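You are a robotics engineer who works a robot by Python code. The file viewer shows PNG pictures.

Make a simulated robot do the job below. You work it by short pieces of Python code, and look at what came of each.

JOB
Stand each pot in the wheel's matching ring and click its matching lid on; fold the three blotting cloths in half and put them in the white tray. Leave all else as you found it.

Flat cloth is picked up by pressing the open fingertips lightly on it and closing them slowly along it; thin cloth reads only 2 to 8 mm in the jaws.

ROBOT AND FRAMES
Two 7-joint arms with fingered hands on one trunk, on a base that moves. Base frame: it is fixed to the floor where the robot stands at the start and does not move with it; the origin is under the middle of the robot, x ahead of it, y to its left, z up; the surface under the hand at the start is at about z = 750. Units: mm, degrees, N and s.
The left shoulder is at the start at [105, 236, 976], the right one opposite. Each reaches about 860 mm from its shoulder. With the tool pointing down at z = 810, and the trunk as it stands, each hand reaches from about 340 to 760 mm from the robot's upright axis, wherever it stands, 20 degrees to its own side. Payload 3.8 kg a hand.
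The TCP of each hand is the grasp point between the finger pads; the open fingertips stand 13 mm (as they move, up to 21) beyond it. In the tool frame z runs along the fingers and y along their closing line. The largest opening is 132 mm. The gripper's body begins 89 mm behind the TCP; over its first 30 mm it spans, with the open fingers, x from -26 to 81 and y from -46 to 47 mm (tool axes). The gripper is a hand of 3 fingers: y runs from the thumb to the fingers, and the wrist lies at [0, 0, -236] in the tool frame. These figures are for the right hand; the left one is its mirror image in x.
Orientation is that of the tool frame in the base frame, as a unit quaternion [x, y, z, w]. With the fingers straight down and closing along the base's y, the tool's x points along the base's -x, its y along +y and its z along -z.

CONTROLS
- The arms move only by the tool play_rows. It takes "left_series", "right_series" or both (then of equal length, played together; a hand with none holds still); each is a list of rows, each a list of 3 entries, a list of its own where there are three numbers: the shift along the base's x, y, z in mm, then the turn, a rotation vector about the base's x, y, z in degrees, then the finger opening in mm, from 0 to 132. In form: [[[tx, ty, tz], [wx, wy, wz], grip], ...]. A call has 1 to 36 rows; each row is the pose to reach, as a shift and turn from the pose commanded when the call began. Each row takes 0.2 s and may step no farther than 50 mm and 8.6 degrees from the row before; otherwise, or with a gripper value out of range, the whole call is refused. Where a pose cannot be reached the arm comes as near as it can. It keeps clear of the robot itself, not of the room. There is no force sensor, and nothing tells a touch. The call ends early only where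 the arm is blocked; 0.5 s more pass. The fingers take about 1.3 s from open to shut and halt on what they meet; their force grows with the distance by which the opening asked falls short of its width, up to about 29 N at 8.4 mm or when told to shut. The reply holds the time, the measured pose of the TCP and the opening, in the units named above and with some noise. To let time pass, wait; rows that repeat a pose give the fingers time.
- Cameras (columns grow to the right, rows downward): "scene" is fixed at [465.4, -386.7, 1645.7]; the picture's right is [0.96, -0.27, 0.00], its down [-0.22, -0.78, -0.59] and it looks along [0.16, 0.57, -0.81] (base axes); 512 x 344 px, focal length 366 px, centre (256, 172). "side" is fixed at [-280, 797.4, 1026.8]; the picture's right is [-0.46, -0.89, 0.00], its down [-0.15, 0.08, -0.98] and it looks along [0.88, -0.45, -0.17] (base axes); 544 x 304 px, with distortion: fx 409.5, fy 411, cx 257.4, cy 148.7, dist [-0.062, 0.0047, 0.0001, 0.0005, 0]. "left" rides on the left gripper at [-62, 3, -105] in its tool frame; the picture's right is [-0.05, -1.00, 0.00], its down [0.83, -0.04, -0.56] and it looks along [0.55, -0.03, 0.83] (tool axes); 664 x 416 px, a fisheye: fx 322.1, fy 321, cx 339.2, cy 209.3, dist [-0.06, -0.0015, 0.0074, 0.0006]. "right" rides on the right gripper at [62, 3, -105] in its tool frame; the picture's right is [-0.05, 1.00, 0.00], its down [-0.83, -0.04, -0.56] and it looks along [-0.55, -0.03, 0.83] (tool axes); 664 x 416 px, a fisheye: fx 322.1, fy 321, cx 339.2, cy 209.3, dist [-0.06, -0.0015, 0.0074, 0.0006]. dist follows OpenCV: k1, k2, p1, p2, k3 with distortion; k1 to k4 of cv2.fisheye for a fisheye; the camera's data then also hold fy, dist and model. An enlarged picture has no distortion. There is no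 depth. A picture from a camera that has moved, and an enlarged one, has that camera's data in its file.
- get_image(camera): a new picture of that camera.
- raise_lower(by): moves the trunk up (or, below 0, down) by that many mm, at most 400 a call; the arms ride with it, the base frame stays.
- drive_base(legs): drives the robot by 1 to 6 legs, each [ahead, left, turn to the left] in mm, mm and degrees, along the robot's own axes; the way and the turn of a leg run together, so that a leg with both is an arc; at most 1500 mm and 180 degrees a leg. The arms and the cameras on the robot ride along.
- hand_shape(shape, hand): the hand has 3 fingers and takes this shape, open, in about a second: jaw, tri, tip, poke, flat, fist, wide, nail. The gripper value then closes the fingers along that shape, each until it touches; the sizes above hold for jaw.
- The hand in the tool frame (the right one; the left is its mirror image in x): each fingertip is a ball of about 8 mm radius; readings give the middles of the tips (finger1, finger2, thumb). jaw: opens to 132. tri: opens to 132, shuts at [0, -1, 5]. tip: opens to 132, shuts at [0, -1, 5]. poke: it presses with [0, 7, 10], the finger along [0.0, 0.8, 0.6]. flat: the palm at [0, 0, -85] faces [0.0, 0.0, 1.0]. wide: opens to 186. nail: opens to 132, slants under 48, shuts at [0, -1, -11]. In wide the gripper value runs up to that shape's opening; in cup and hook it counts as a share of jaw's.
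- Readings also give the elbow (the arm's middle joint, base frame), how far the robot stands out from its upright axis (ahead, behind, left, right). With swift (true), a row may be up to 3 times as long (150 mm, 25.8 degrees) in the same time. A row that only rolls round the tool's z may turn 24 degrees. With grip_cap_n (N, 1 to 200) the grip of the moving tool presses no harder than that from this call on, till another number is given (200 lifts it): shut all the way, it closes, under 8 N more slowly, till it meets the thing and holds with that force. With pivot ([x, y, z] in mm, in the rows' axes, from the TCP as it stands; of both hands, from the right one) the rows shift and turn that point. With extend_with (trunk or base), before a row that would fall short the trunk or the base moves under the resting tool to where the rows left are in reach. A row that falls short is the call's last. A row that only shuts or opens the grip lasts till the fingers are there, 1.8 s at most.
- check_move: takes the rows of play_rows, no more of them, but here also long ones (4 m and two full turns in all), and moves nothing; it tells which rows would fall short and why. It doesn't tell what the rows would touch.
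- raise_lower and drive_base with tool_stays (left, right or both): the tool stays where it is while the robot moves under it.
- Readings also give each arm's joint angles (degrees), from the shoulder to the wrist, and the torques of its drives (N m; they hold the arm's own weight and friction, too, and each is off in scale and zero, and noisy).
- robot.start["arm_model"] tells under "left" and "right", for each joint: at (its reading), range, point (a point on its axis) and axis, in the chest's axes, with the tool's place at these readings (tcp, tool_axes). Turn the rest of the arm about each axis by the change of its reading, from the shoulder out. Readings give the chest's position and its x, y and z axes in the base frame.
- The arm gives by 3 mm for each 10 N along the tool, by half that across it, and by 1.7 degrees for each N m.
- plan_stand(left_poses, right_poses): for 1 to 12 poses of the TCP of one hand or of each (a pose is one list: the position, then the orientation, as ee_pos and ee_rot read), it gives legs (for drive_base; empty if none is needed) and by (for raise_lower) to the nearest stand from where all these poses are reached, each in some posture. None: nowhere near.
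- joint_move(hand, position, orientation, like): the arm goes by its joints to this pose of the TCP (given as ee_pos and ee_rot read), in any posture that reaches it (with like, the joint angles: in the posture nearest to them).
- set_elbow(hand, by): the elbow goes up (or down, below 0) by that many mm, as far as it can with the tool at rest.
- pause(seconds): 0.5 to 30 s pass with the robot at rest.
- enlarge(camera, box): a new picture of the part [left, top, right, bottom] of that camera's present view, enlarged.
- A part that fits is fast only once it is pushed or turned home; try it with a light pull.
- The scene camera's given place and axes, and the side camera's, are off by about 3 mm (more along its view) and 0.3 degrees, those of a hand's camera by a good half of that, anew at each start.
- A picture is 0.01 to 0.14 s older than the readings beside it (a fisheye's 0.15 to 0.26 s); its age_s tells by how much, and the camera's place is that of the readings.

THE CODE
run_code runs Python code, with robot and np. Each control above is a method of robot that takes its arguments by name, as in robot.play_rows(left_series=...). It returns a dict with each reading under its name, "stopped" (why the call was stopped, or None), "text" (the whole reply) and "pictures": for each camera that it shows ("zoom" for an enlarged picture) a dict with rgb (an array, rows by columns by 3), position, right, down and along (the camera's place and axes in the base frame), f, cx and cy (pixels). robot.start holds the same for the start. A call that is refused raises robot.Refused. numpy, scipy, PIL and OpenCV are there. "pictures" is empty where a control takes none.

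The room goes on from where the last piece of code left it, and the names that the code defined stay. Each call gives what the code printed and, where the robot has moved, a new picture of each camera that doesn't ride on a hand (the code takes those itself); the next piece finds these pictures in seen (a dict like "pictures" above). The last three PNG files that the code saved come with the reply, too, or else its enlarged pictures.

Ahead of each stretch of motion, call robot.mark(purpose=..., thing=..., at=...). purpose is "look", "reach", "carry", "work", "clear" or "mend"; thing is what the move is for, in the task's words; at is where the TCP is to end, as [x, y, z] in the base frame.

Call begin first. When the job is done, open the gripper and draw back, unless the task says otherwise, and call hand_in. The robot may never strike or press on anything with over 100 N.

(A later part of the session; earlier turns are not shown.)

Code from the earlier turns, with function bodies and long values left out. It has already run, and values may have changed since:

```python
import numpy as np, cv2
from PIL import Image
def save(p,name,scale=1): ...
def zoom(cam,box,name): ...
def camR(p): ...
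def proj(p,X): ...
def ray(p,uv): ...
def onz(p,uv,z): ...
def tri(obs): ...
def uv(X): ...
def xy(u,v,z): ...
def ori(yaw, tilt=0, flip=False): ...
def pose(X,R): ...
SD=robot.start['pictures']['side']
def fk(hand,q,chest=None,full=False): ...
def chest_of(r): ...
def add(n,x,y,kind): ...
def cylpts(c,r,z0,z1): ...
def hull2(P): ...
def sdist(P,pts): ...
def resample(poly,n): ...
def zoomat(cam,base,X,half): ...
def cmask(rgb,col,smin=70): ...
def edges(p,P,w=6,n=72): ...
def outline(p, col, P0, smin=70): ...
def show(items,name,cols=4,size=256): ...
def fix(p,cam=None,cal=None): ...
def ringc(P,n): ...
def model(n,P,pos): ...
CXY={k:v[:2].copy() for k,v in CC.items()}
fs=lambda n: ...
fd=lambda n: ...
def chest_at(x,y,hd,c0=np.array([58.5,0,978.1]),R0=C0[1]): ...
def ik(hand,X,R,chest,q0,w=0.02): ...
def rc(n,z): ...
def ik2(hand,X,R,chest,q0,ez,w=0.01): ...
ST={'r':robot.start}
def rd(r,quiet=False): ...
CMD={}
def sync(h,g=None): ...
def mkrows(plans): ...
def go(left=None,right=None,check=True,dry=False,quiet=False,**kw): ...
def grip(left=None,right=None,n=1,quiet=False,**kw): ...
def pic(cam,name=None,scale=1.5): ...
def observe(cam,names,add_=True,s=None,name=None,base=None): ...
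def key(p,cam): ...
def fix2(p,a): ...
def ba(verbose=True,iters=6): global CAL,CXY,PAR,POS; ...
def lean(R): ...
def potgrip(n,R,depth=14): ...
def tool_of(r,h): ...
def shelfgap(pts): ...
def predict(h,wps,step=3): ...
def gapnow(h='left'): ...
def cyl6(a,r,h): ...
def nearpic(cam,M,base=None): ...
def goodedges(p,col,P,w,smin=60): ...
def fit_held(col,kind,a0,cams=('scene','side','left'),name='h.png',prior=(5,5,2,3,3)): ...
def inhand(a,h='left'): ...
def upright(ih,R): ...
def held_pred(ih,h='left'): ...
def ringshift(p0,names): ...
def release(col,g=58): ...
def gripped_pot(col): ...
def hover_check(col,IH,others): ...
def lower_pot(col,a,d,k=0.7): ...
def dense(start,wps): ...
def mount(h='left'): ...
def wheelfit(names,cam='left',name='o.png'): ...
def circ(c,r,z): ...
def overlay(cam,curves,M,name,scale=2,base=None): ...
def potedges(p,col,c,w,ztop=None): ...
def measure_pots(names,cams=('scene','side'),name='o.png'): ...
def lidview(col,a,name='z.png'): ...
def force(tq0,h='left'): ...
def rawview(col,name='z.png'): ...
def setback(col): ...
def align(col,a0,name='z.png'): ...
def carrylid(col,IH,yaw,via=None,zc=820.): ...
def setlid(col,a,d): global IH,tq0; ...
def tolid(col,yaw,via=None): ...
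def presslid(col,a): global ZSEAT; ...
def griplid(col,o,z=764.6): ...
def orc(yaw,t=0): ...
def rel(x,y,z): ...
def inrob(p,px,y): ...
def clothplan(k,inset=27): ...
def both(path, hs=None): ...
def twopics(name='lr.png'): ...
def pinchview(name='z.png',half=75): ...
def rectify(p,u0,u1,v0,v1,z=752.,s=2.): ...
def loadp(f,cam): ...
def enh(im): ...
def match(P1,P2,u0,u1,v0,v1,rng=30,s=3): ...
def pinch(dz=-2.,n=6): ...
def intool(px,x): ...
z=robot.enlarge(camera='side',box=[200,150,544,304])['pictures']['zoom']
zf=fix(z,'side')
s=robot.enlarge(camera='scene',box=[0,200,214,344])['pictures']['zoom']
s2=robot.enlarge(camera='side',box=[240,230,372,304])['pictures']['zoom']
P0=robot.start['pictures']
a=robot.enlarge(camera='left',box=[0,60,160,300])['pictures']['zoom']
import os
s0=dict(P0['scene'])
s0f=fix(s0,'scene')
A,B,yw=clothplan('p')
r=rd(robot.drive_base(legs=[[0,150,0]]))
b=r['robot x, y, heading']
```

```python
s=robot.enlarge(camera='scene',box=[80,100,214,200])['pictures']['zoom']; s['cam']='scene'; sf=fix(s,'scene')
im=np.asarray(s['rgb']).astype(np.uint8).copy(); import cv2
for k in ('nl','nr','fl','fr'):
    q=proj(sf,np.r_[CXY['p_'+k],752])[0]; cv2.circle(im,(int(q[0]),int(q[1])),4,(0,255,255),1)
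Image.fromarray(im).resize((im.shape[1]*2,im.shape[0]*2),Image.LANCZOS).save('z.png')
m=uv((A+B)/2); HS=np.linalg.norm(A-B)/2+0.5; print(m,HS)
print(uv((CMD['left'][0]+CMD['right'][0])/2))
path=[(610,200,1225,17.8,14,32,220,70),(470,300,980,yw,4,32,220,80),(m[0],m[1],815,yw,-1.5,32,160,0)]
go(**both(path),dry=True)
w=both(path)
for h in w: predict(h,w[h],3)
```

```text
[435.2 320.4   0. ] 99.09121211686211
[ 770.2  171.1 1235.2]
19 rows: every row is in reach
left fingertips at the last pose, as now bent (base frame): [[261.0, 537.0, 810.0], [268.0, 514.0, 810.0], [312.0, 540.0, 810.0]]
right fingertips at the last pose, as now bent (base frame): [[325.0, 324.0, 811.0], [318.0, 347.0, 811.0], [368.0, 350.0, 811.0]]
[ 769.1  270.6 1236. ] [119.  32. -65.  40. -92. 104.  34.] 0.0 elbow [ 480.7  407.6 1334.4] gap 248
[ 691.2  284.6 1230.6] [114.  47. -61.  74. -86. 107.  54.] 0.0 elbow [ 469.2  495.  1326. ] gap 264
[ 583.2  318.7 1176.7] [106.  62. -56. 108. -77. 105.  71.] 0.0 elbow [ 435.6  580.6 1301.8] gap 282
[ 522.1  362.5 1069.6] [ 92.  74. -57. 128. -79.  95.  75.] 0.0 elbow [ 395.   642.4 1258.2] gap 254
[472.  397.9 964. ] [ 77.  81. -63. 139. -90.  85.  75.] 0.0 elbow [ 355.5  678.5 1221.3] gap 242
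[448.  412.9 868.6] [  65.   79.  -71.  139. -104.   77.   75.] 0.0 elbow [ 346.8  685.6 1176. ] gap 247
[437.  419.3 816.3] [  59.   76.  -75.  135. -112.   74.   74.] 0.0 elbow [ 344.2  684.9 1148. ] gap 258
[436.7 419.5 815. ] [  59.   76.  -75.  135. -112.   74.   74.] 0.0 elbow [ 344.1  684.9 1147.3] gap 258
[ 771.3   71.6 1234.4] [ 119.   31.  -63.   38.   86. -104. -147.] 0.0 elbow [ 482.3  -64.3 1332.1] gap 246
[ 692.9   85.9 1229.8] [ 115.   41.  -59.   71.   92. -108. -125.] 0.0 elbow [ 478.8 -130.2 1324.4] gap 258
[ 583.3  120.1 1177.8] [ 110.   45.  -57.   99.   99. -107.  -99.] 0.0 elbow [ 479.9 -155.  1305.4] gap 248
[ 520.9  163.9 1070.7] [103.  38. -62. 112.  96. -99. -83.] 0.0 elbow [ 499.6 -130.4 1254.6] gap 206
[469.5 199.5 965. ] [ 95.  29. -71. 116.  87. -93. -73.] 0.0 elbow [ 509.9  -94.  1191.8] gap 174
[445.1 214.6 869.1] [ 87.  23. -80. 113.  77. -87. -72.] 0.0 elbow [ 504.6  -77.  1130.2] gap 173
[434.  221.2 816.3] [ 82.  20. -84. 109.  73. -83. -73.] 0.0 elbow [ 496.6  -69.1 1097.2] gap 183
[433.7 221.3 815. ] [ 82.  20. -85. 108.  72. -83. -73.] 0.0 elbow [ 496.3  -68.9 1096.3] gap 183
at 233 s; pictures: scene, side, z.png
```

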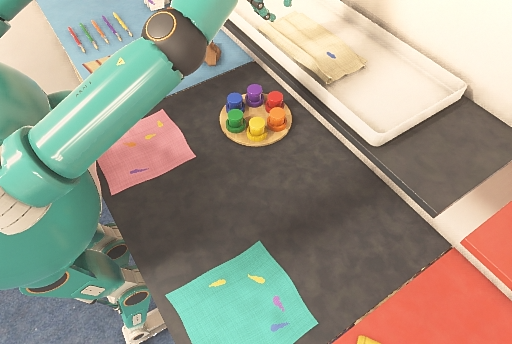

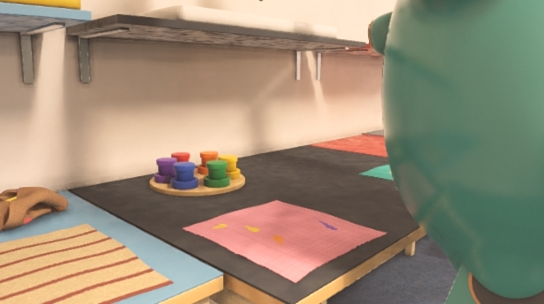

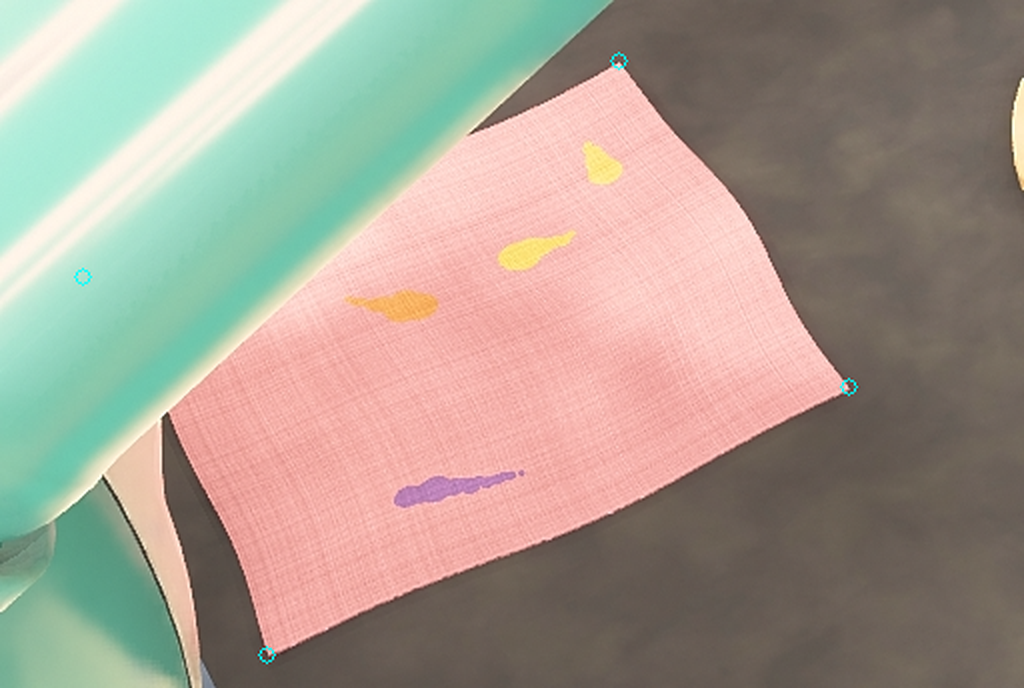

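```python
robot.mark(purpose='reach',thing='pink blotting cloth',at=[float(A[0]),float(A[1]),760.])
path=[(610,200,1225,17.8,14,32,220,70),(475,298,980,yw,4,32,220,80),(m[0],m[1],825,yw,-1.5,32,160,20),(m[0],m[1],778,yw,-1.5,32,80,5),(m[0],m[1],760,yw,-1.5,32,45,0)]
r=go(**both(path))
pinch()
L,R=twopics(); pinchview()
```

```text
t 237.9 stopped None base [99.4, 205.6, 17.9] chest [86.2, 201.8, 1180.4]
  left [289.1, 533.1, 764.4] [0.802, -0.598, -0.009, 0.006] w 32.2 q [60.8, 72.4, -86.5, 129.5, -118.9, 66.8, 75.6] elbow uv [ 361.4  673.  1134. ]
  right [344.9, 343.2, 765.4] [0.802, -0.598, -0.006, 0.005] w 32.4 q [85.0, 17.3, -95.8, 103.8, 71.3, -71.0, -70.9] elbow uv [ 497.5  -50.5 1105.1]
  err left [1.5 0.2 4.4] [ 0.5 -0.2 -0.4]
  err right [-0.4 -0.1  5.4] [ 0.4 -0.5 -0.4]
t 240.3 stopped None base [99.3, 205.6, 17.9] chest [85.9, 201.9, 1180.2]
  left [286.8, 532.2, 762.3] [0.802, -0.597, -0.011, 0.01] w 8.6 q [60.7, 72.2, -86.5, 129.2, -118.6, 66.7, 75.4] elbow uv [ 360.8  672.4 1134.3]
  right [341.3, 343.6, 762.3] [0.802, -0.597, -0.01, 0.009] w 6.7 q [84.6, 17.1, -95.9, 103.6, 71.6, -70.7, -71.2] elbow uv [ 495.2  -52.  1102.6]
[[-11.8, 8.3, 3.5], [12.5, 7.8, 2.7], [0.1, -4.9, 1.1]] [[11.8, 6.0, 1.8], [-12.1, 6.8, 3.2], [0.2, -3.4, -0.2]]
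at 240 s; pictures: scene, side, lr.png, z.png
```

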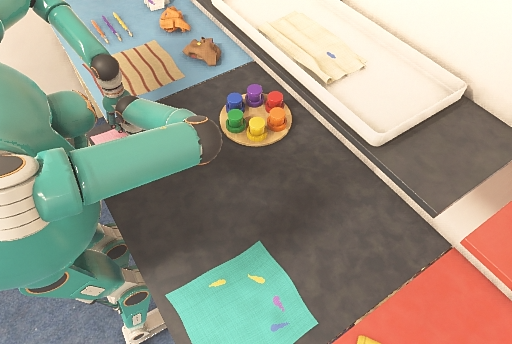

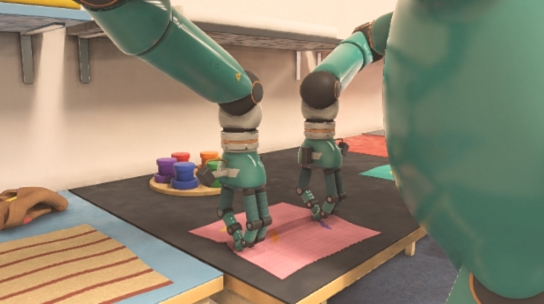

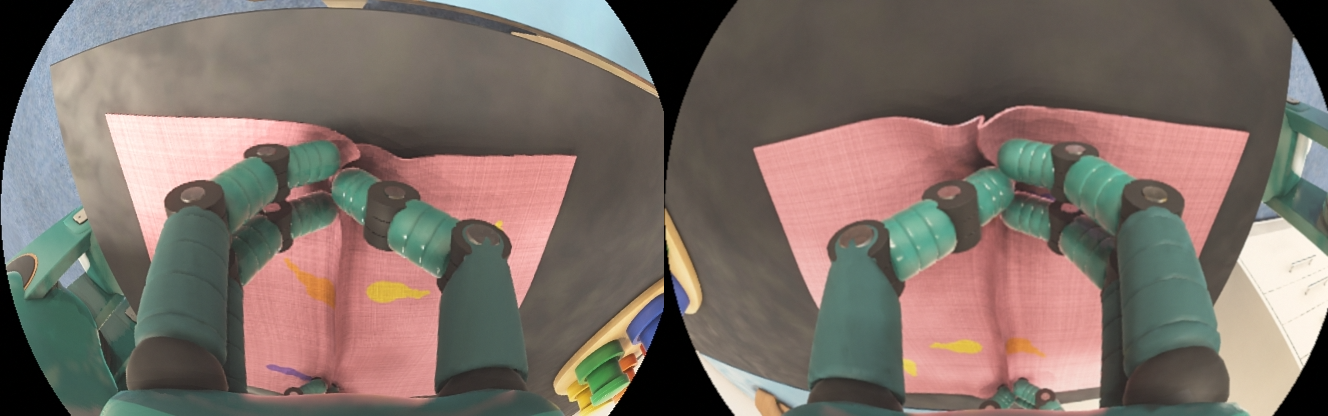

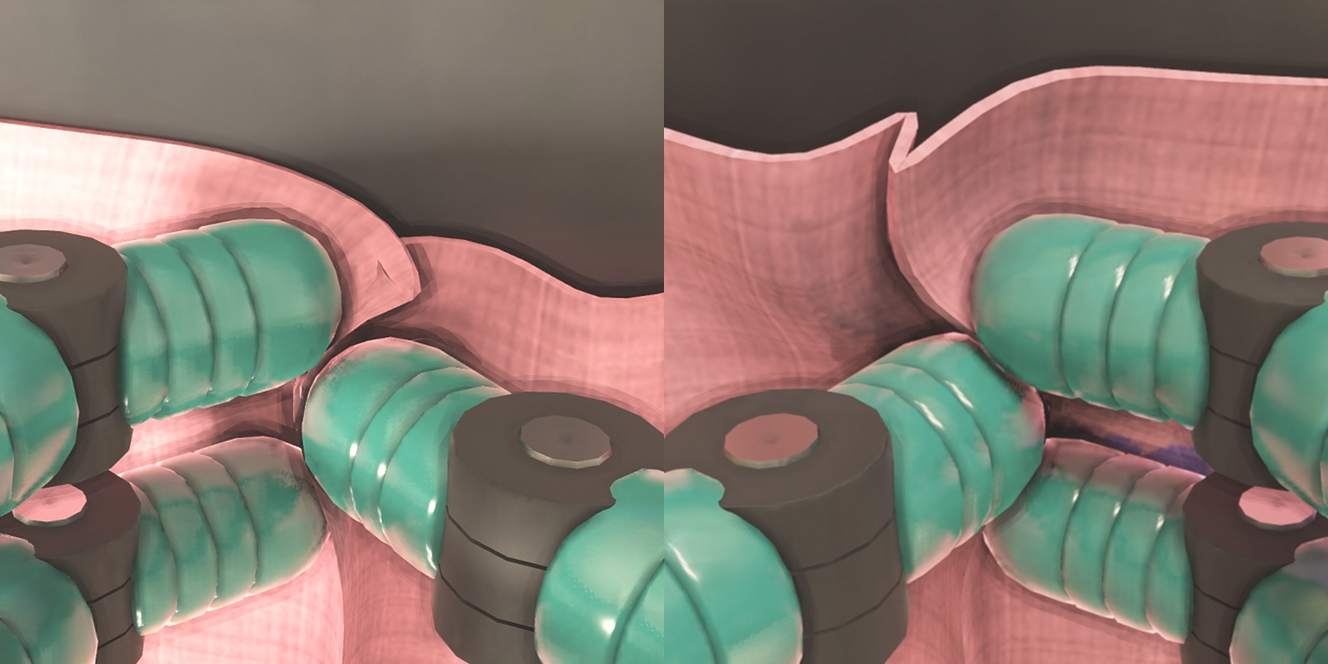

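```python
Lf=fix(L,'left'); Rf=fix(R,'right'); r=ST['r']
print('L tcp',uv(np.array(r['left_ee_pos'])),[uv(onz(Lf,px,752)).round(0).tolist() for px in ((106,114),(577,156))])
print('R tcp',uv(np.array(r['right_ee_pos'])),[uv(onz(Rf,px,752)).round(0).tolist() for px in ((1249-664,132),(753-664,148))])
vv=168
path=[(m[0],m[1],785,yw,-1.5,0,40,5),(m[0]+25,m[1]-15,950,yw,6,0,120,0)]
go(**both(path),dry=True)
w=both(path)
for h in w: predict(h,w[h],3)
```

```text
L tcp [435.8 419.  762.3] [[[320.0, 455.0, 752.0]], [[553.0, 442.0, 752.0]]]
R tcp [430.  222.8 762.3] [[[303.0, 201.0, 752.0]], [[551.0, 189.0, 752.0]]]
13 rows: every row is in reach
left fingertips at the last pose, as now bent (base frame): [[305.0, 536.0, 945.0], [312.0, 513.0, 945.0], [321.0, 528.0, 949.0]]
right fingertips at the last pose, as now bent (base frame): [[371.0, 323.0, 948.0], [364.0, 346.0, 947.0], [377.0, 337.0, 951.0]]
[436.7 419.5 758. ] [  60.   72.  -87.  129. -119.   66.   76.] 0.0 elbow [ 359.   671.8 1131. ] gap 277
[436.7 419.5 780.3] [  62.   74.  -86.  131. -117.   67.   76.] 0.0 elbow [ 357.1  675.4 1145.2] gap 268
[444.5 414.8 836.2] [  68.   78.  -82.  137. -111.   71.   77.] 0.0 elbow [ 353.3  680.8 1177.6] gap 256
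[454.9 408.6 904.9] [  75.   83.  -76.  142. -102.   75.   77.] 0.0 elbow [ 346.8  683.4 1215.8] gap 254
[461.5 404.6 948.7] [ 81.  85. -73. 143. -95.  78.  77.] 0.0 elbow [ 341.9  683.2 1238.3] gap 259
[461.7 404.5 950. ] [ 81.  85. -73. 143. -95.  78.  77.] 0.0 elbow [ 341.8  683.2 1239. ] gap 259
[433.7 221.3 758. ] [ 84.  17. -96. 102.  72. -70. -72.] 0.0 elbow [ 496.6  -52.  1101.4] gap 182
[433.7 221.3 780.3] [ 86.  18. -94. 105.  74. -72. -72.] 0.0 elbow [ 500.3  -54.5 1115. ] gap 178
[441.5 216.7 836.2] [ 92.  22. -90. 111.  77. -76. -69.] 0.0 elbow [ 507.7  -62.7 1152.8] gap 171
[451.9 210.4 904.9] [ 98.  26. -85. 116.  83. -80. -68.] 0.0 elbow [ 510.5  -72.6 1200. ] gap 176
[458.6 206.5 948.7] [102.  28. -81. 118.  87. -83. -68.] 0.0 elbow [ 508.8  -79.  1229.6] gap 187
[458.7 206.3 950. ] [102.  28. -81. 118.  87. -83. -68.] 0.0 elbow [ 508.7  -79.2 1230.5] gap 187
at 240 s; pictures: scene, side
```

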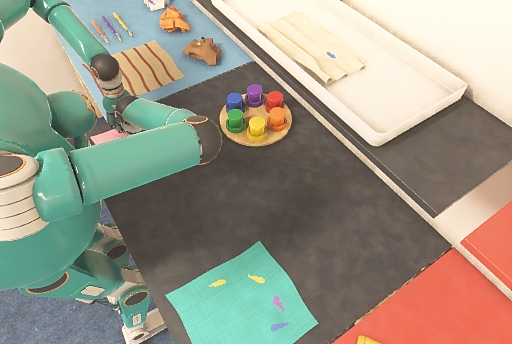

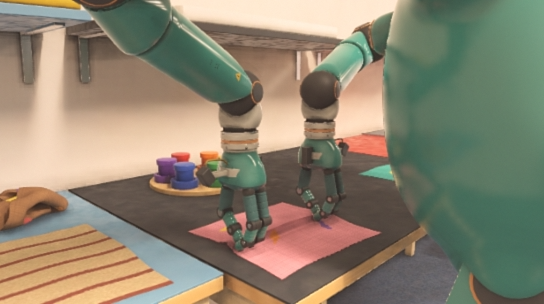

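```python
robot.mark(purpose='work',thing='pink blotting cloth',at=[float(a) for a in xy(m[0]+45,m[1]-20,950)])
path=[(m[0],m[1],785,yw,-1.5,0,40,5),(m[0]+8,m[1]-2,860,yw,0,0,120,30),(m[0]+45,m[1]-20,950,yw,4,0,120,0)]
r=go(**both(path))
L,R=twopics()
z=zoomat('side',SD,xy(m[0]+45,m[1]-20,880),110); save(z,'z.png',2)
```

```text
t 243.2 stopped None base [99.4, 205.6, 17.9] chest [86.8, 202.8, 1178.8]
  left [336.0, 527.3, 951.0] [0.802, -0.597, 0.02, -0.026] w 3.6 q [81.9, 81.9, -71.9, 138.0, -91.6, 79.8, 74.0] elbow uv [ 358.1  676.9 1235.6]
  right [393.0, 337.3, 949.5] [0.802, -0.597, 0.021, -0.028] w 5.9 q [101.9, 30.3, -80.4, 114.7, 89.3, -82.7, -73.3] elbow uv [ 509.3  -91.1 1227.3]
  err left [-0.5 -0.3  1. ] [-0.1  0.2 -0.3]
  err right [-1.3 -0.8 -0.5] [-0.  -0.  -0.3]
at 244 s; pictures: scene, side, lr.png, z.png
```

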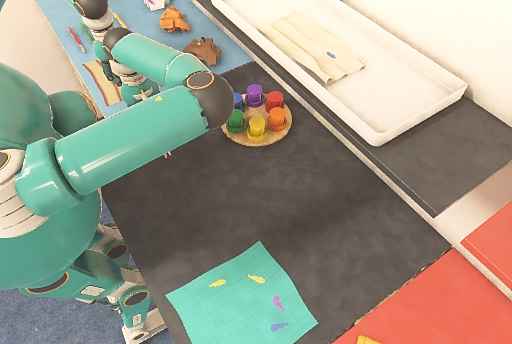

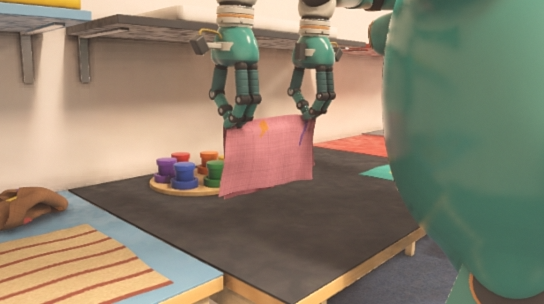

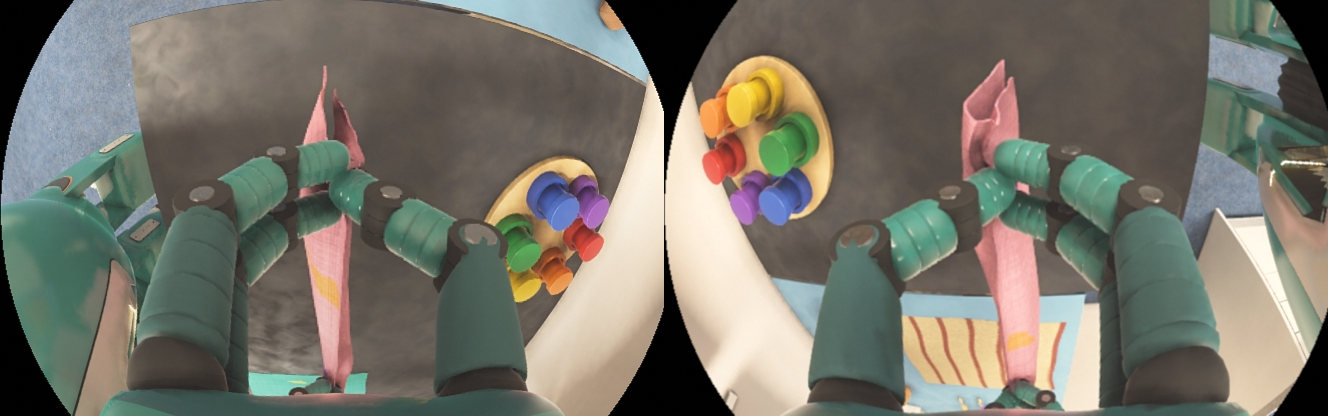

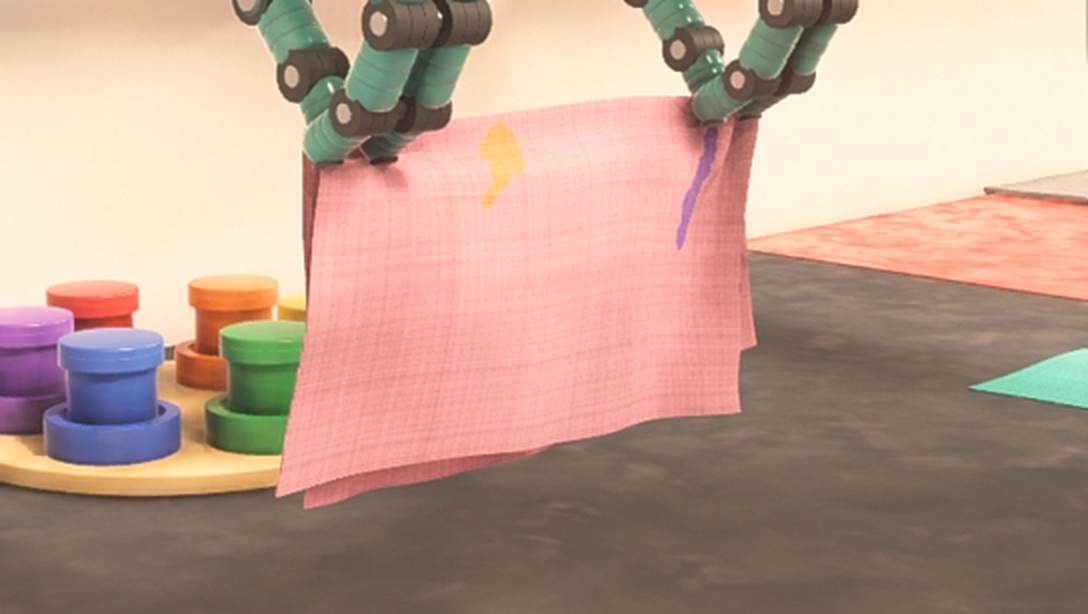

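```python
zf=fix(z,'side'); Lf=fix(L,'left'); Rf=fix(R,'right')
zr=robot.enlarge(camera='right',box=[270,40,400,170])['pictures']['zoom']; zl=robot.enlarge(camera='left',box=[270,50,400,180])['pictures']['zoom']
Image.fromarray(np.hstack([zl['rgb'],zr['rgb']])).save('z2.png')
for n,a,H,b in (('Lnear',(277,497),Lf,(325,67)),('Lfar',(305,508),Lf,(335,90)),('Rnear',(740,413),Rf,(1011-664,77)),('Rfar',(757,345),Rf,(1002-664,60))):
    try:
        X=tri([(zf,(a[0]/2,a[1]/2)),(H,b)]); print(n,uv(X[0]) if isinstance(X,tuple) else uv(X), X[1] if isinstance(X,tuple) else '')
    except Exception as e: print(e)
```

```text
Lnear [478.4 433.1 829.7] [[1.4, -0.2], [0.8, -1.0]]
Lfar [486.6 413.8 820. ] [[1.7, -0.3], [1.0, -1.2]]
Rnear [479.5 179.9 812.6] [[1.5, 0.3], [-1.3, 1.0]]
Rfar [483.6 163.3 838.7] [[2.0, 0.3], [-2.0, 1.5]]
at 244 s; pictures: z2.png
```

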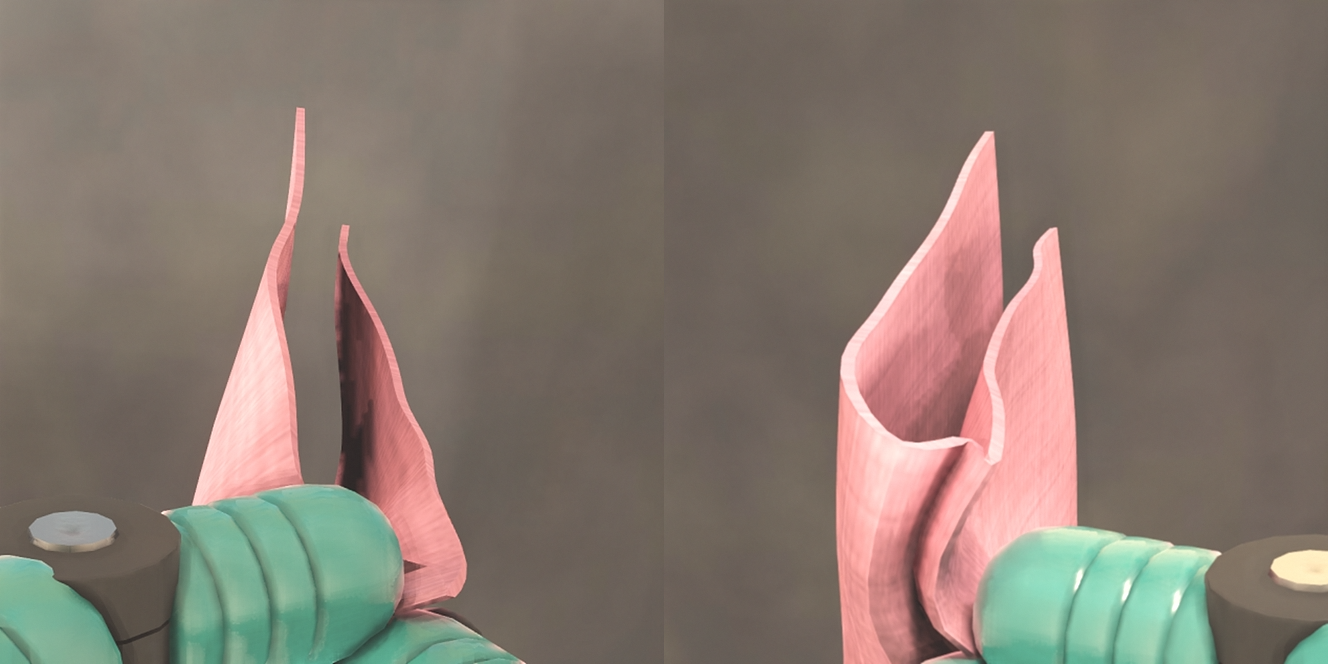

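```python
vv=170
path=[(565,215,1290,17.8,42,0,200,110),(740,vv,1345,17.8,58,0,200,60),(942,vv,1305,17.8,65,0,140,0)]
w=both(path)
go(**w,dry=True)
for h in w: predict(h,w[h],2)
```

```text
24 rows: every row is in reach
left fingertips at the last pose, as now bent (base frame): [[812.0, 556.0, 1299.0], [819.0, 533.0, 1298.0], [817.0, 545.0, 1307.0]]
right fingertips at the last pose, as now bent (base frame): [[878.0, 343.0, 1300.0], [870.0, 366.0, 1300.0], [876.0, 355.0, 1309.0]]
[481.7 399.5 950. ] [ 82.  82. -72. 138. -92.  80.  74.] 0.0 elbow [ 358.7  675.3 1232.2] gap 232
[490.4 390.6 985.4] [ 86.  82. -69. 139. -90.  82.  77.] 0.0 elbow [ 359.4  672.  1247.5] gap 247
[ 508.5  372.  1059.4] [ 96.  81. -64. 139. -85.  87.  80.] 0.0 elbow [ 364.1  660.9 1277.8] gap 286
[ 526.8  353.3 1133.9] [105.  79. -59. 136. -83.  92.  82.] 0.0 elbow [ 371.8  644.3 1306.8] gap 330
[ 545.2  334.6 1208.4] [113.  75. -57. 130. -83.  97.  82.] 0.0 elbow [ 380.1  622.8 1335.2] gap 349
[ 581.5  314.  1274.7] [119.  70. -57. 121. -89.  99.  79.] 0.0 elbow [ 392.4  596.  1357. ] gap 350
[ 645.3  293.5 1315.1] [ 121.   64.  -60.  111. -100.   96.   73.] 0.0 elbow [ 411.4  567.9 1363.5] gap 338
[ 717.8  276.1 1335.4] [ 120.   58.  -64.   99. -111.   89.   67.] 0.0 elbow [ 432.2  539.6 1359.9] gap 319
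[ 782.2  269.4 1336.1] [ 119.   53.  -67.   88. -117.   82.   63.] 0.0 elbow [ 450.   517.  1349.1] gap 296
[ 837.1  269.1 1325.8] [ 117.   48.  -69.   78. -121.   74.   58.] 0.0 elbow [ 465.1  496.4 1335.6] gap 265
[ 891.3  269.1 1315. ] [ 115.   42.  -70.   64. -123.   66.   53.] 0.0 elbow [ 479.5  467.1 1321.9] gap 233
[ 935.6  269.1 1306.3] [ 115.   35.  -71.   49. -123.   59.   47.] 0.0 elbow [ 489.8  431.2 1310.4] gap 208
[ 942.   269.1 1305. ] [ 114.   34.  -70.   46. -123.   57.   45.] 0.0 elbow [ 491.   424.3 1308.7] gap 205
[478.7 201.3 950. ] [102.  30. -80. 115.  89. -83. -74.] 0.0 elbow [ 509.4  -90.6 1227.9] gap 186
[487.7 192.5 985.4] [105.  33. -78. 117.  90. -85. -73.] 0.0 elbow [ 505.1 -100.  1253.6] gap 200
[ 506.5  173.9 1059.3] [113.  39. -74. 120.  93. -89. -74.] 0.0 elbow [ 489.8 -120.1 1302.8] gap 239
[ 525.4  155.2 1133.8] [119.  45. -69. 121.  94. -94. -77.] 0.0 elbow [ 468.2 -140.5 1343.8] gap 280
[ 544.4  136.4 1208.2] [125.  50. -66. 118.  94. -98. -83.] 0.0 elbow [ 444.2 -159.3 1375.4] gap 319
[ 581.   116.  1274.4] [128.  54. -65. 114.  89. -99. -92.] 0.0 elbow [ 425.7 -176.8 1391.3] gap 343
[ 644.9   95.4 1314.9] [ 127.   56.  -67.  107.   80.  -95. -102.] 0.0 elbow [ 422.2 -189.1 1388.1] gap 344
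[ 717.5   78.  1335.3] [ 125.   56.  -70.   98.   71.  -87. -110.] 0.0 elbow [ 429.6 -190.9 1376.8] gap 331
[ 782.    71.2 1336.1] [ 122.   53.  -72.   88.   65.  -79. -115.] 0.0 elbow [ 444.3 -179.  1363. ] gap 304
[ 836.9   70.9 1325.8] [ 120.   48.  -74.   77.   62.  -72. -120.] 0.0 elbow [ 460.6 -158.5 1348.4] gap 271
[ 891.2   70.9 1315.1] [ 118.   42.  -75.   64.   60.  -64. -125.] 0.0 elbow [ 476.3 -128.9 1332.8] gap 237
[ 935.6   70.9 1306.3] [ 117.   35.  -75.   49.   60.  -57. -132.] 0.0 elbow [ 487.7  -92.6 1318.3] gap 212
[ 942.    70.9 1305. ] [ 116.   34.  -75.   46.   60.  -56. -133.] 0.0 elbow [ 489.   -85.6 1316.1] gap 208
at 244 s; pictures: scene, side
```

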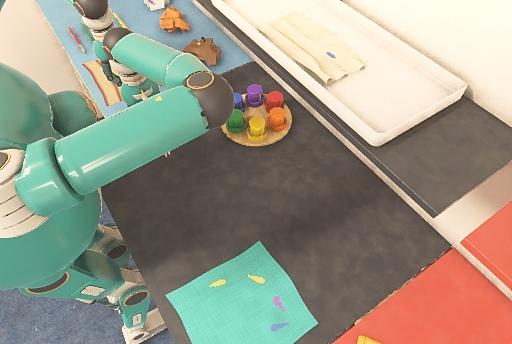

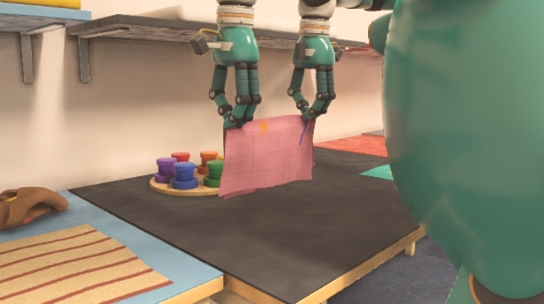

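```python
robot.mark(purpose='carry',thing='pink blotting cloth',at=[float(a) for a in xy(826,vv,1182)])
r=go(**w)
L,R=twopics()
z=robot.enlarge(camera='scene',box=[190,0,390,134])['pictures']['zoom']; save(z,'z.png',2)
```

```text
t 249.4 stopped None base [99.4, 205.6, 17.9] chest [86.3, 202.8, 1179.3]
  left [814.2, 543.5, 1305.1] [0.682, -0.497, 0.314, -0.435] w 3.4 q [114.1, 34.0, -70.0, 46.5, -123.8, 57.8, 45.4] elbow uv [ 490.4  421.8 1307.3]
  right [874.4, 354.9, 1304.8] [0.682, -0.498, 0.317, -0.432] w 4.4 q [116.0, 33.3, -74.1, 44.9, 59.6, -56.4, -133.9] elbow uv [ 487.1  -82.  1314.2]
  err left [-0.4 -0.7  0.1] [0.2 0.2 0.2]
  err right [-0.8 -0.6 -0.2] [-0.2  0.2 -0.2]
at 250 s; pictures: scene, side, lr.png, z.png
```

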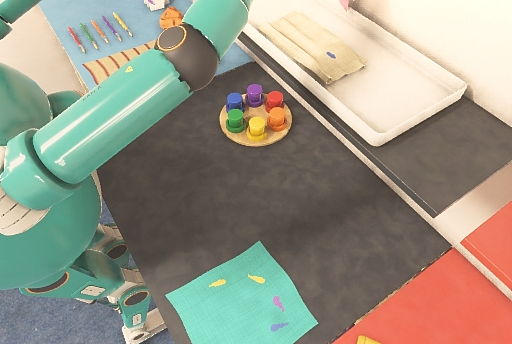

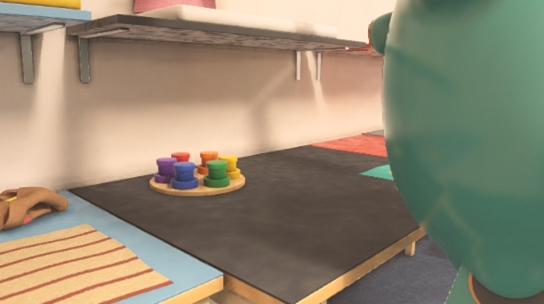

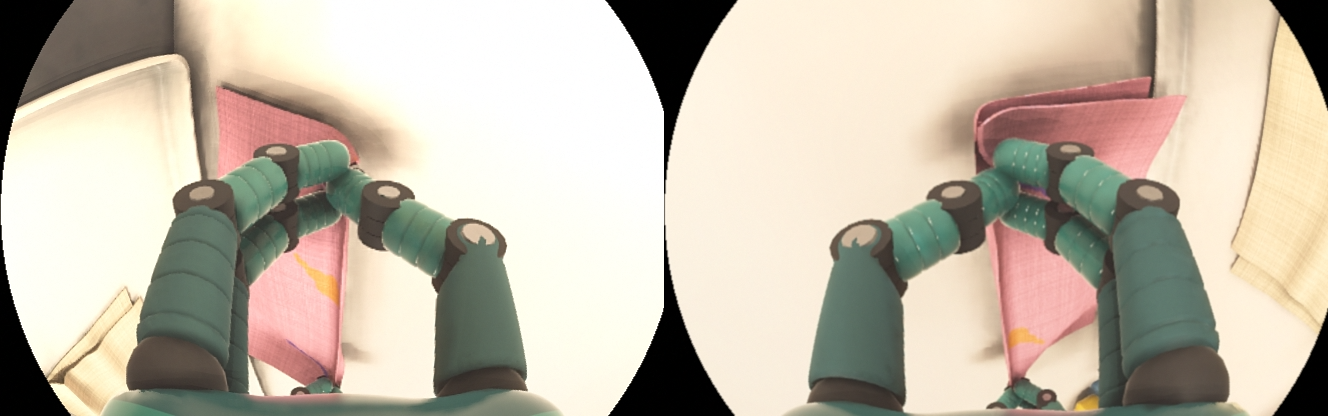

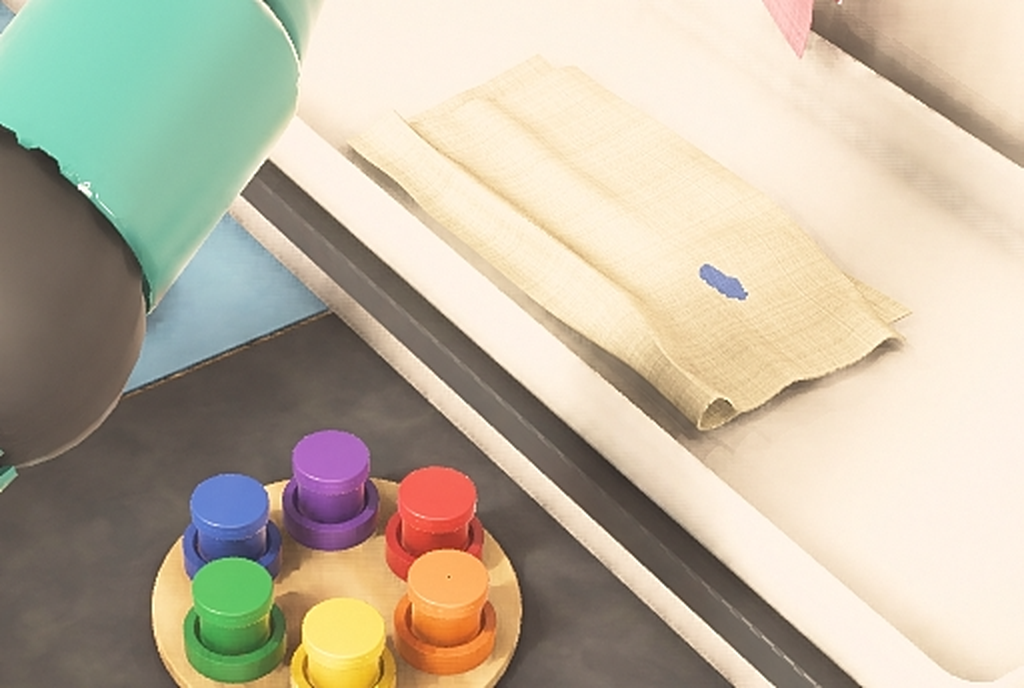

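```python
z['cam']='scene'; zf=fix(z,'scene'); Lf=fix(L,'left'); Rf=fix(R,'right')
X,e=tri([(zf,(400,28.5)),(Rf,(1186-664,96))]); print(uv(X),e)
for zz in (1180,1190,1200): print(zz,uv(onz(Rf,(1150-664,77),zz)).round(0),uv(onz(Lf,(218,85),zz)).round(0))
s=robot.enlarge(camera='side',box=[100,0,260,90])['pictures']['zoom']; s['cam']='side'; save(s,'z.png',2)
```

```text
[ 947.1   41.2 1184.2] [[-0.7, 0.2], [-0.8, -0.8]]
1180 [[ 979.   38. 1180.]] [[1002.  291. 1180.]]
1190 [[ 971.   36. 1190.]] [[ 993.  294. 1190.]]
1200 [[ 963.   34. 1200.]] [[ 983.  296. 1200.]]
at 250 s; pictures: z.png
```

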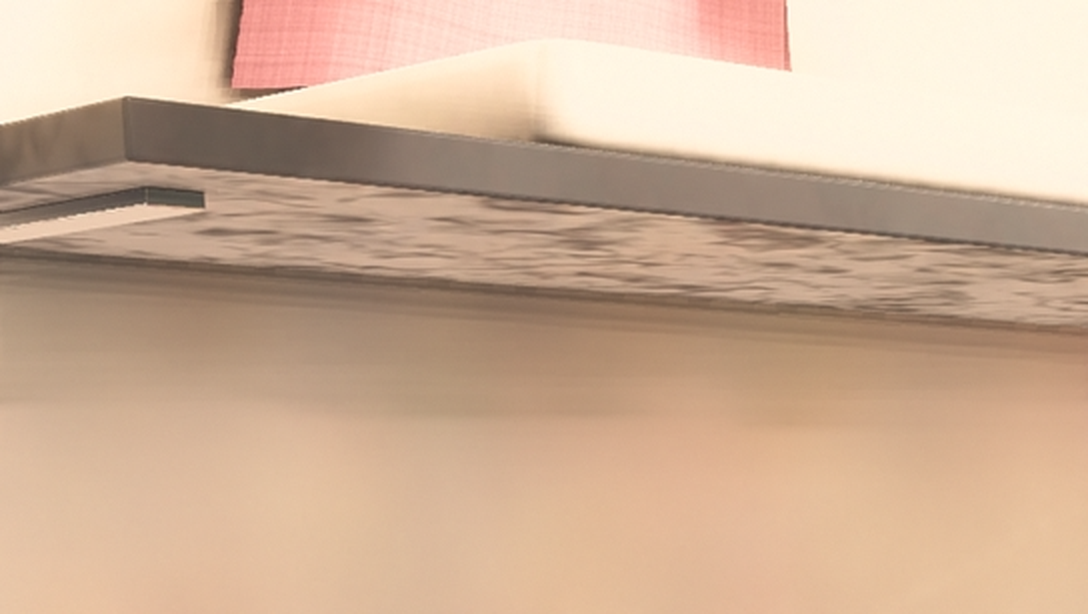

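```python
sf=fix(s,'side')
X,e=tri([(sf,(116,44)),(Lf,(218,85))]); print(uv(X),e)
```

```text
[ 993.6  292.1 1188.3] [[-1.8, -0.5], [-0.8, 1.8]]
at 250 s; pictures: none, as the robot has not moved
```

```python
path=[(910,vv,1296,17.8,55,0,80,10),(906,vv,1262,17.8,53,0,70,10),(883,vv,1226,17.8,45,0,80,15),(853,vv,1198,17.8,34,0,80,15),(816,vv,1183,17.8,20,0,70,0)]
r=go(**both(path))
L,R=twopics()
z=robot.enlarge(camera='scene',box=[190,0,390,134])['pictures']['zoom']; save(z,'z.png',2)
```

```text
t 254.4 stopped None base [99.4, 205.5, 17.9] chest [86.5, 202.6, 1179.0]
  left [694.0, 505.3, 1182.9] [0.796, -0.58, 0.103, -0.139] w 3.1 q [113.2, 31.7, -65.7, 42.0, -97.5, 93.6, 34.2] elbow uv [ 492.9  411.2 1300. ]
  right [753.8, 316.7, 1182.4] [0.795, -0.581, 0.103, -0.14] w 1.7 q [114.6, 31.4, -69.3, 41.9, 85.4, -92.3, -144.7] elbow uv [ 492.8  -76.3 1308. ]
  err left [-0.7 -0.4 -0.1] [-0.2  0.   0. ]
  err right [-1.5 -0.3 -0.6] [-0.1 -0.  -0.1]
at 254 s; pictures: scene, side, lr.png, z.png
```

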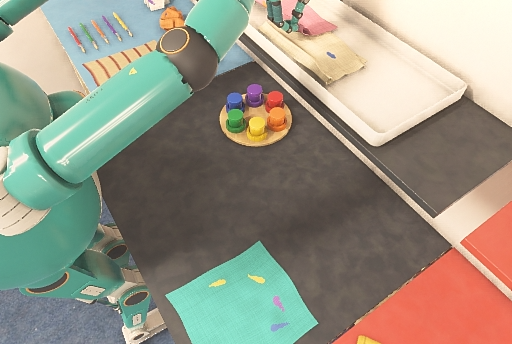

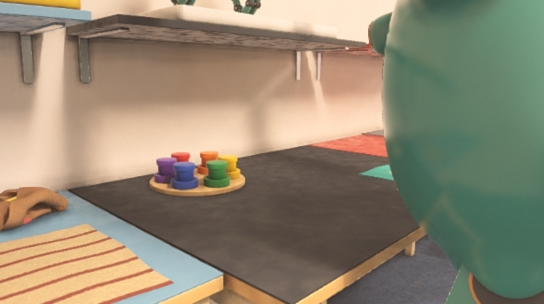

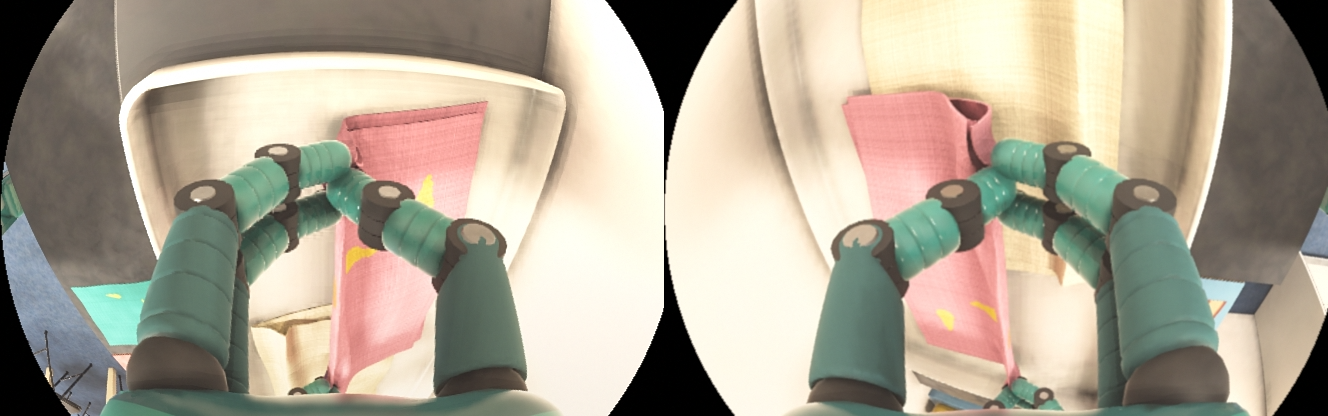

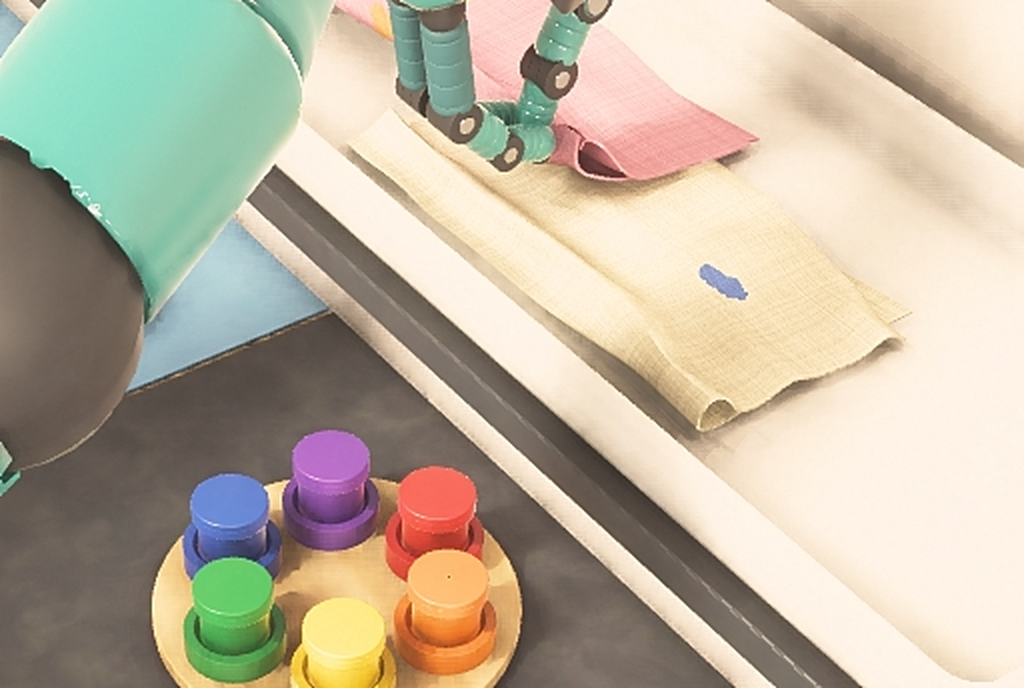

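```python
robot.mark(purpose='clear',thing='pink blotting cloth',at=[float(a) for a in xy(780,vv,1240)])
r=go(**both([(808,vv,1180,17.8,12,8,40,0),(802,vv,1181,17.8,10,28,35,0),(796,vv,1192,17.8,10,30,35,3),(775,vv,1240,17.8,14,32,100,0)]))
L,R=twopics()
z=robot.enlarge(camera='scene',box=[190,0,390,134])['pictures']['zoom']; save(z,'z.png',2)
```

```text
14 rows: left hand would fall short: row 8, 9 (row 8: the arm is stretched; short by 5.0 mm and 2.0 degrees; another posture of the arm reaches the last pose; with extend_with the robot looks for a place from which the rows are in reach)
right hand would fall short: row 8, 9 (row 8: the arm is stretched; short by 4.0 mm and 1.0 degrees; another posture of the arm reaches the last pose; with extend_with the robot looks for a place from which the rows are in reach)
left fingertips at the last pose, as now bent (base frame): [[649.0, 504.0, 1235.0], [655.0, 480.0, 1235.0], [659.0, 494.0, 1239.0]]
right fingertips at the last pose, as now bent (base frame): [[716.0, 291.0, 1236.0], [709.0, 314.0, 1236.0], [718.0, 305.0, 1240.0]]
Traceback (most recent call last):
  File "code136", line 3, in <module>
    r=go(**both([(808,vv,1180,17.8,12,8,40,0),(802,vv,1181,17.8,10,28,35,0),(796,vv,1192,17.8,10,30,35,3),(775,vv,1240,17.8,14,32,100,0)]))
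  File "code18", line 50, in go
    raise RuntimeError('not in reach')
RuntimeError: not in reach
at 254 s; pictures: scene, side
```

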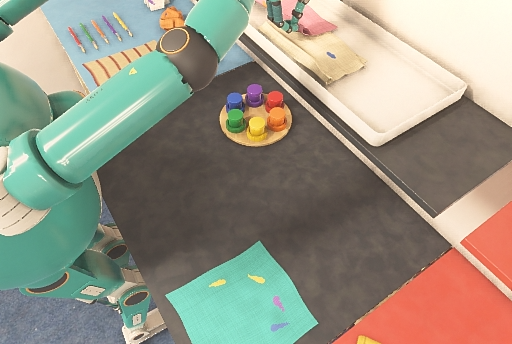

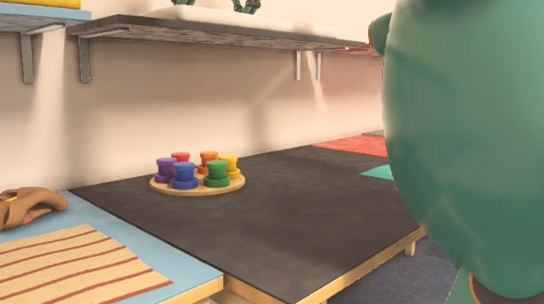

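```python
r=go(**both([(808,vv,1181,17.8,17,8,40,0),(803,vv,1183,17.8,16,28,35,0),(797,vv,1194,17.8,16,30,35,3),(770,vv,1245,17.8,18,32,100,0)]))
L,R=twopics()
z=robot.enlarge(camera='scene',box=[190,0,390,134])['pictures']['zoom']; save(z,'z.png',2)
```

```text
t 257.2 stopped None base [99.4, 205.6, 17.9] chest [85.0, 202.5, 1180.4]
  left [650.5, 492.6, 1242.9] [0.797, -0.582, 0.093, -0.128] w 30.6 q [118.1, 35.5, -63.8, 47.7, -94.2, 102.0, 38.0] elbow uv [ 477.3  425.9 1335.9]
  right [710.5, 303.1, 1245.1] [0.797, -0.584, 0.092, -0.125] w 30.1 q [120.1, 34.9, -68.2, 46.5, 89.5, -100.6, -141.6] elbow uv [ 479.7  -84.3 1340.7]
  err left [-0.4  1.  -2.1] [ 0.1 -0.2 -0.1]
  err right [-1.   0.2  0.1] [-0.1  0.1 -0.3]
at 257 s; pictures: scene, side, lr.png, z.png
```

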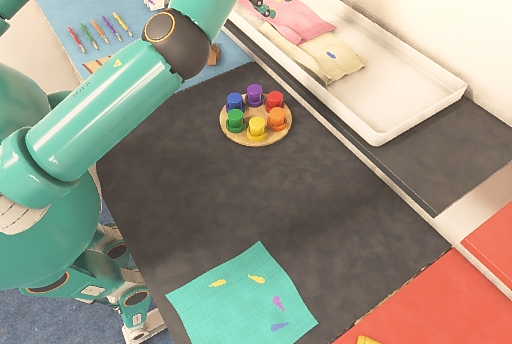

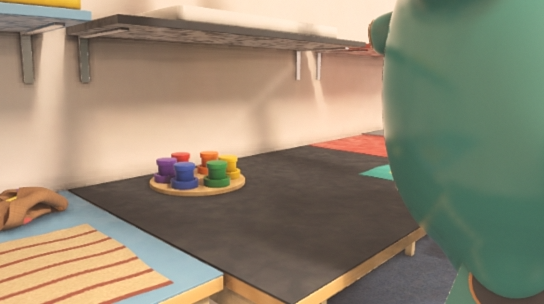

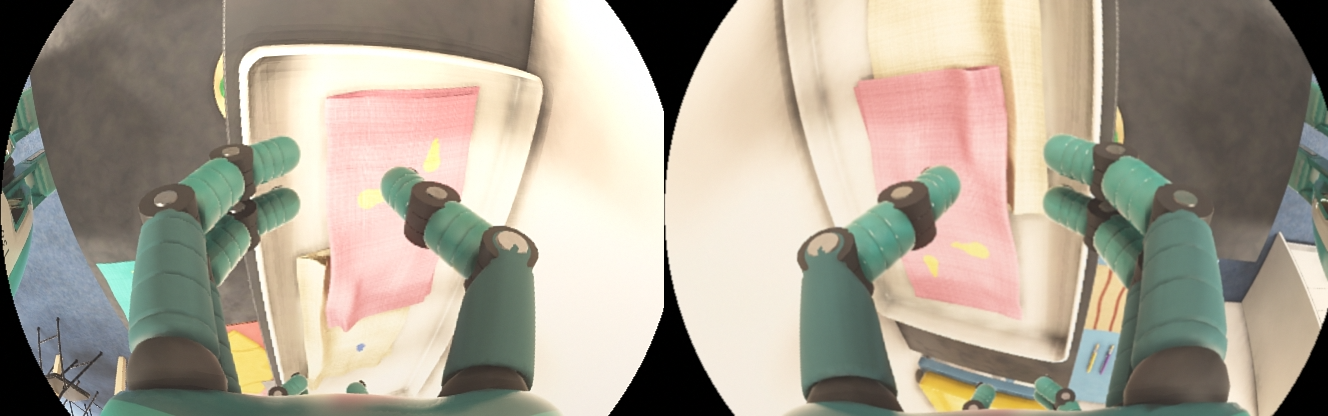

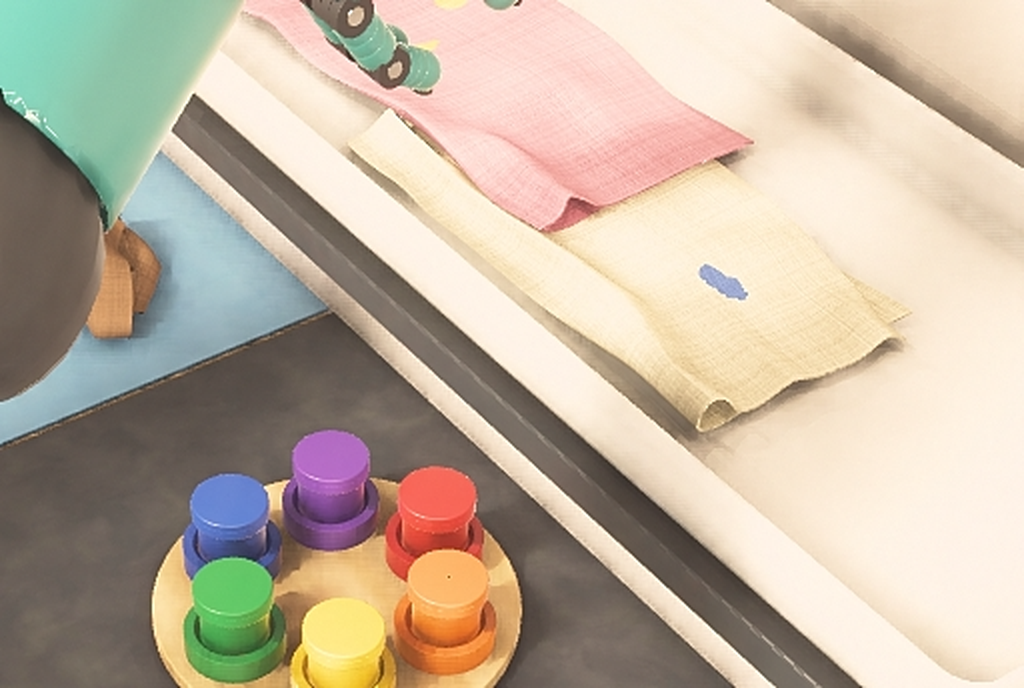

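```python
Lf=fix(L,'left'); Rf=fix(R,'right')
for px in ((327,96),(480,86),(476,94)): print('L',uv(onz(Lf,px,1146)).round(0))
for px in ((861-664,80),(854-664,88),(999-664,67)): print('R',uv(onz(Rf,px,1150)).round(0))
sd=pic('side'); sdf=fix(sd,'side'); print('dark thing',uv(onz(sdf,(458,254),0)).round(0))
s=robot.enlarge(camera='scene',box=[150,220,335,344])['pictures']['zoom']; s['cam']='scene'; sf=fix(s,'scene')
im=np.asarray(s['rgb']).astype(np.uint8).copy()
for k in ('nl','nr','fl','fr'):
    q=proj(sf,np.r_[CXY['t_'+k],752])[0]; cv2.circle(im,(int(q[0]),int(q[1])),4,(255,0,0),1)
Image.fromarray(im).resize((im.shape[1]*2,im.shape[0]*2),Image.LANCZOS).save('z.png')
A,B,yw=clothplan('t'); print(uv(A),uv(B),yw)
```

```text
L [[ 793.  285. 1146.]]
L [[ 925.  298. 1146.]]
L [[ 922.  291. 1146.]]
R [[ 917.   36. 1150.]]
R [[ 927.   42. 1150.]]
R [[ 801.   35. 1150.]]
dark thing [[  715. -1576.     0.]]
[ 437.4 -181.5    0. ] [ 434.9 -378.6    0. ] 17.081057577871732
at 257 s; pictures: z.png
```

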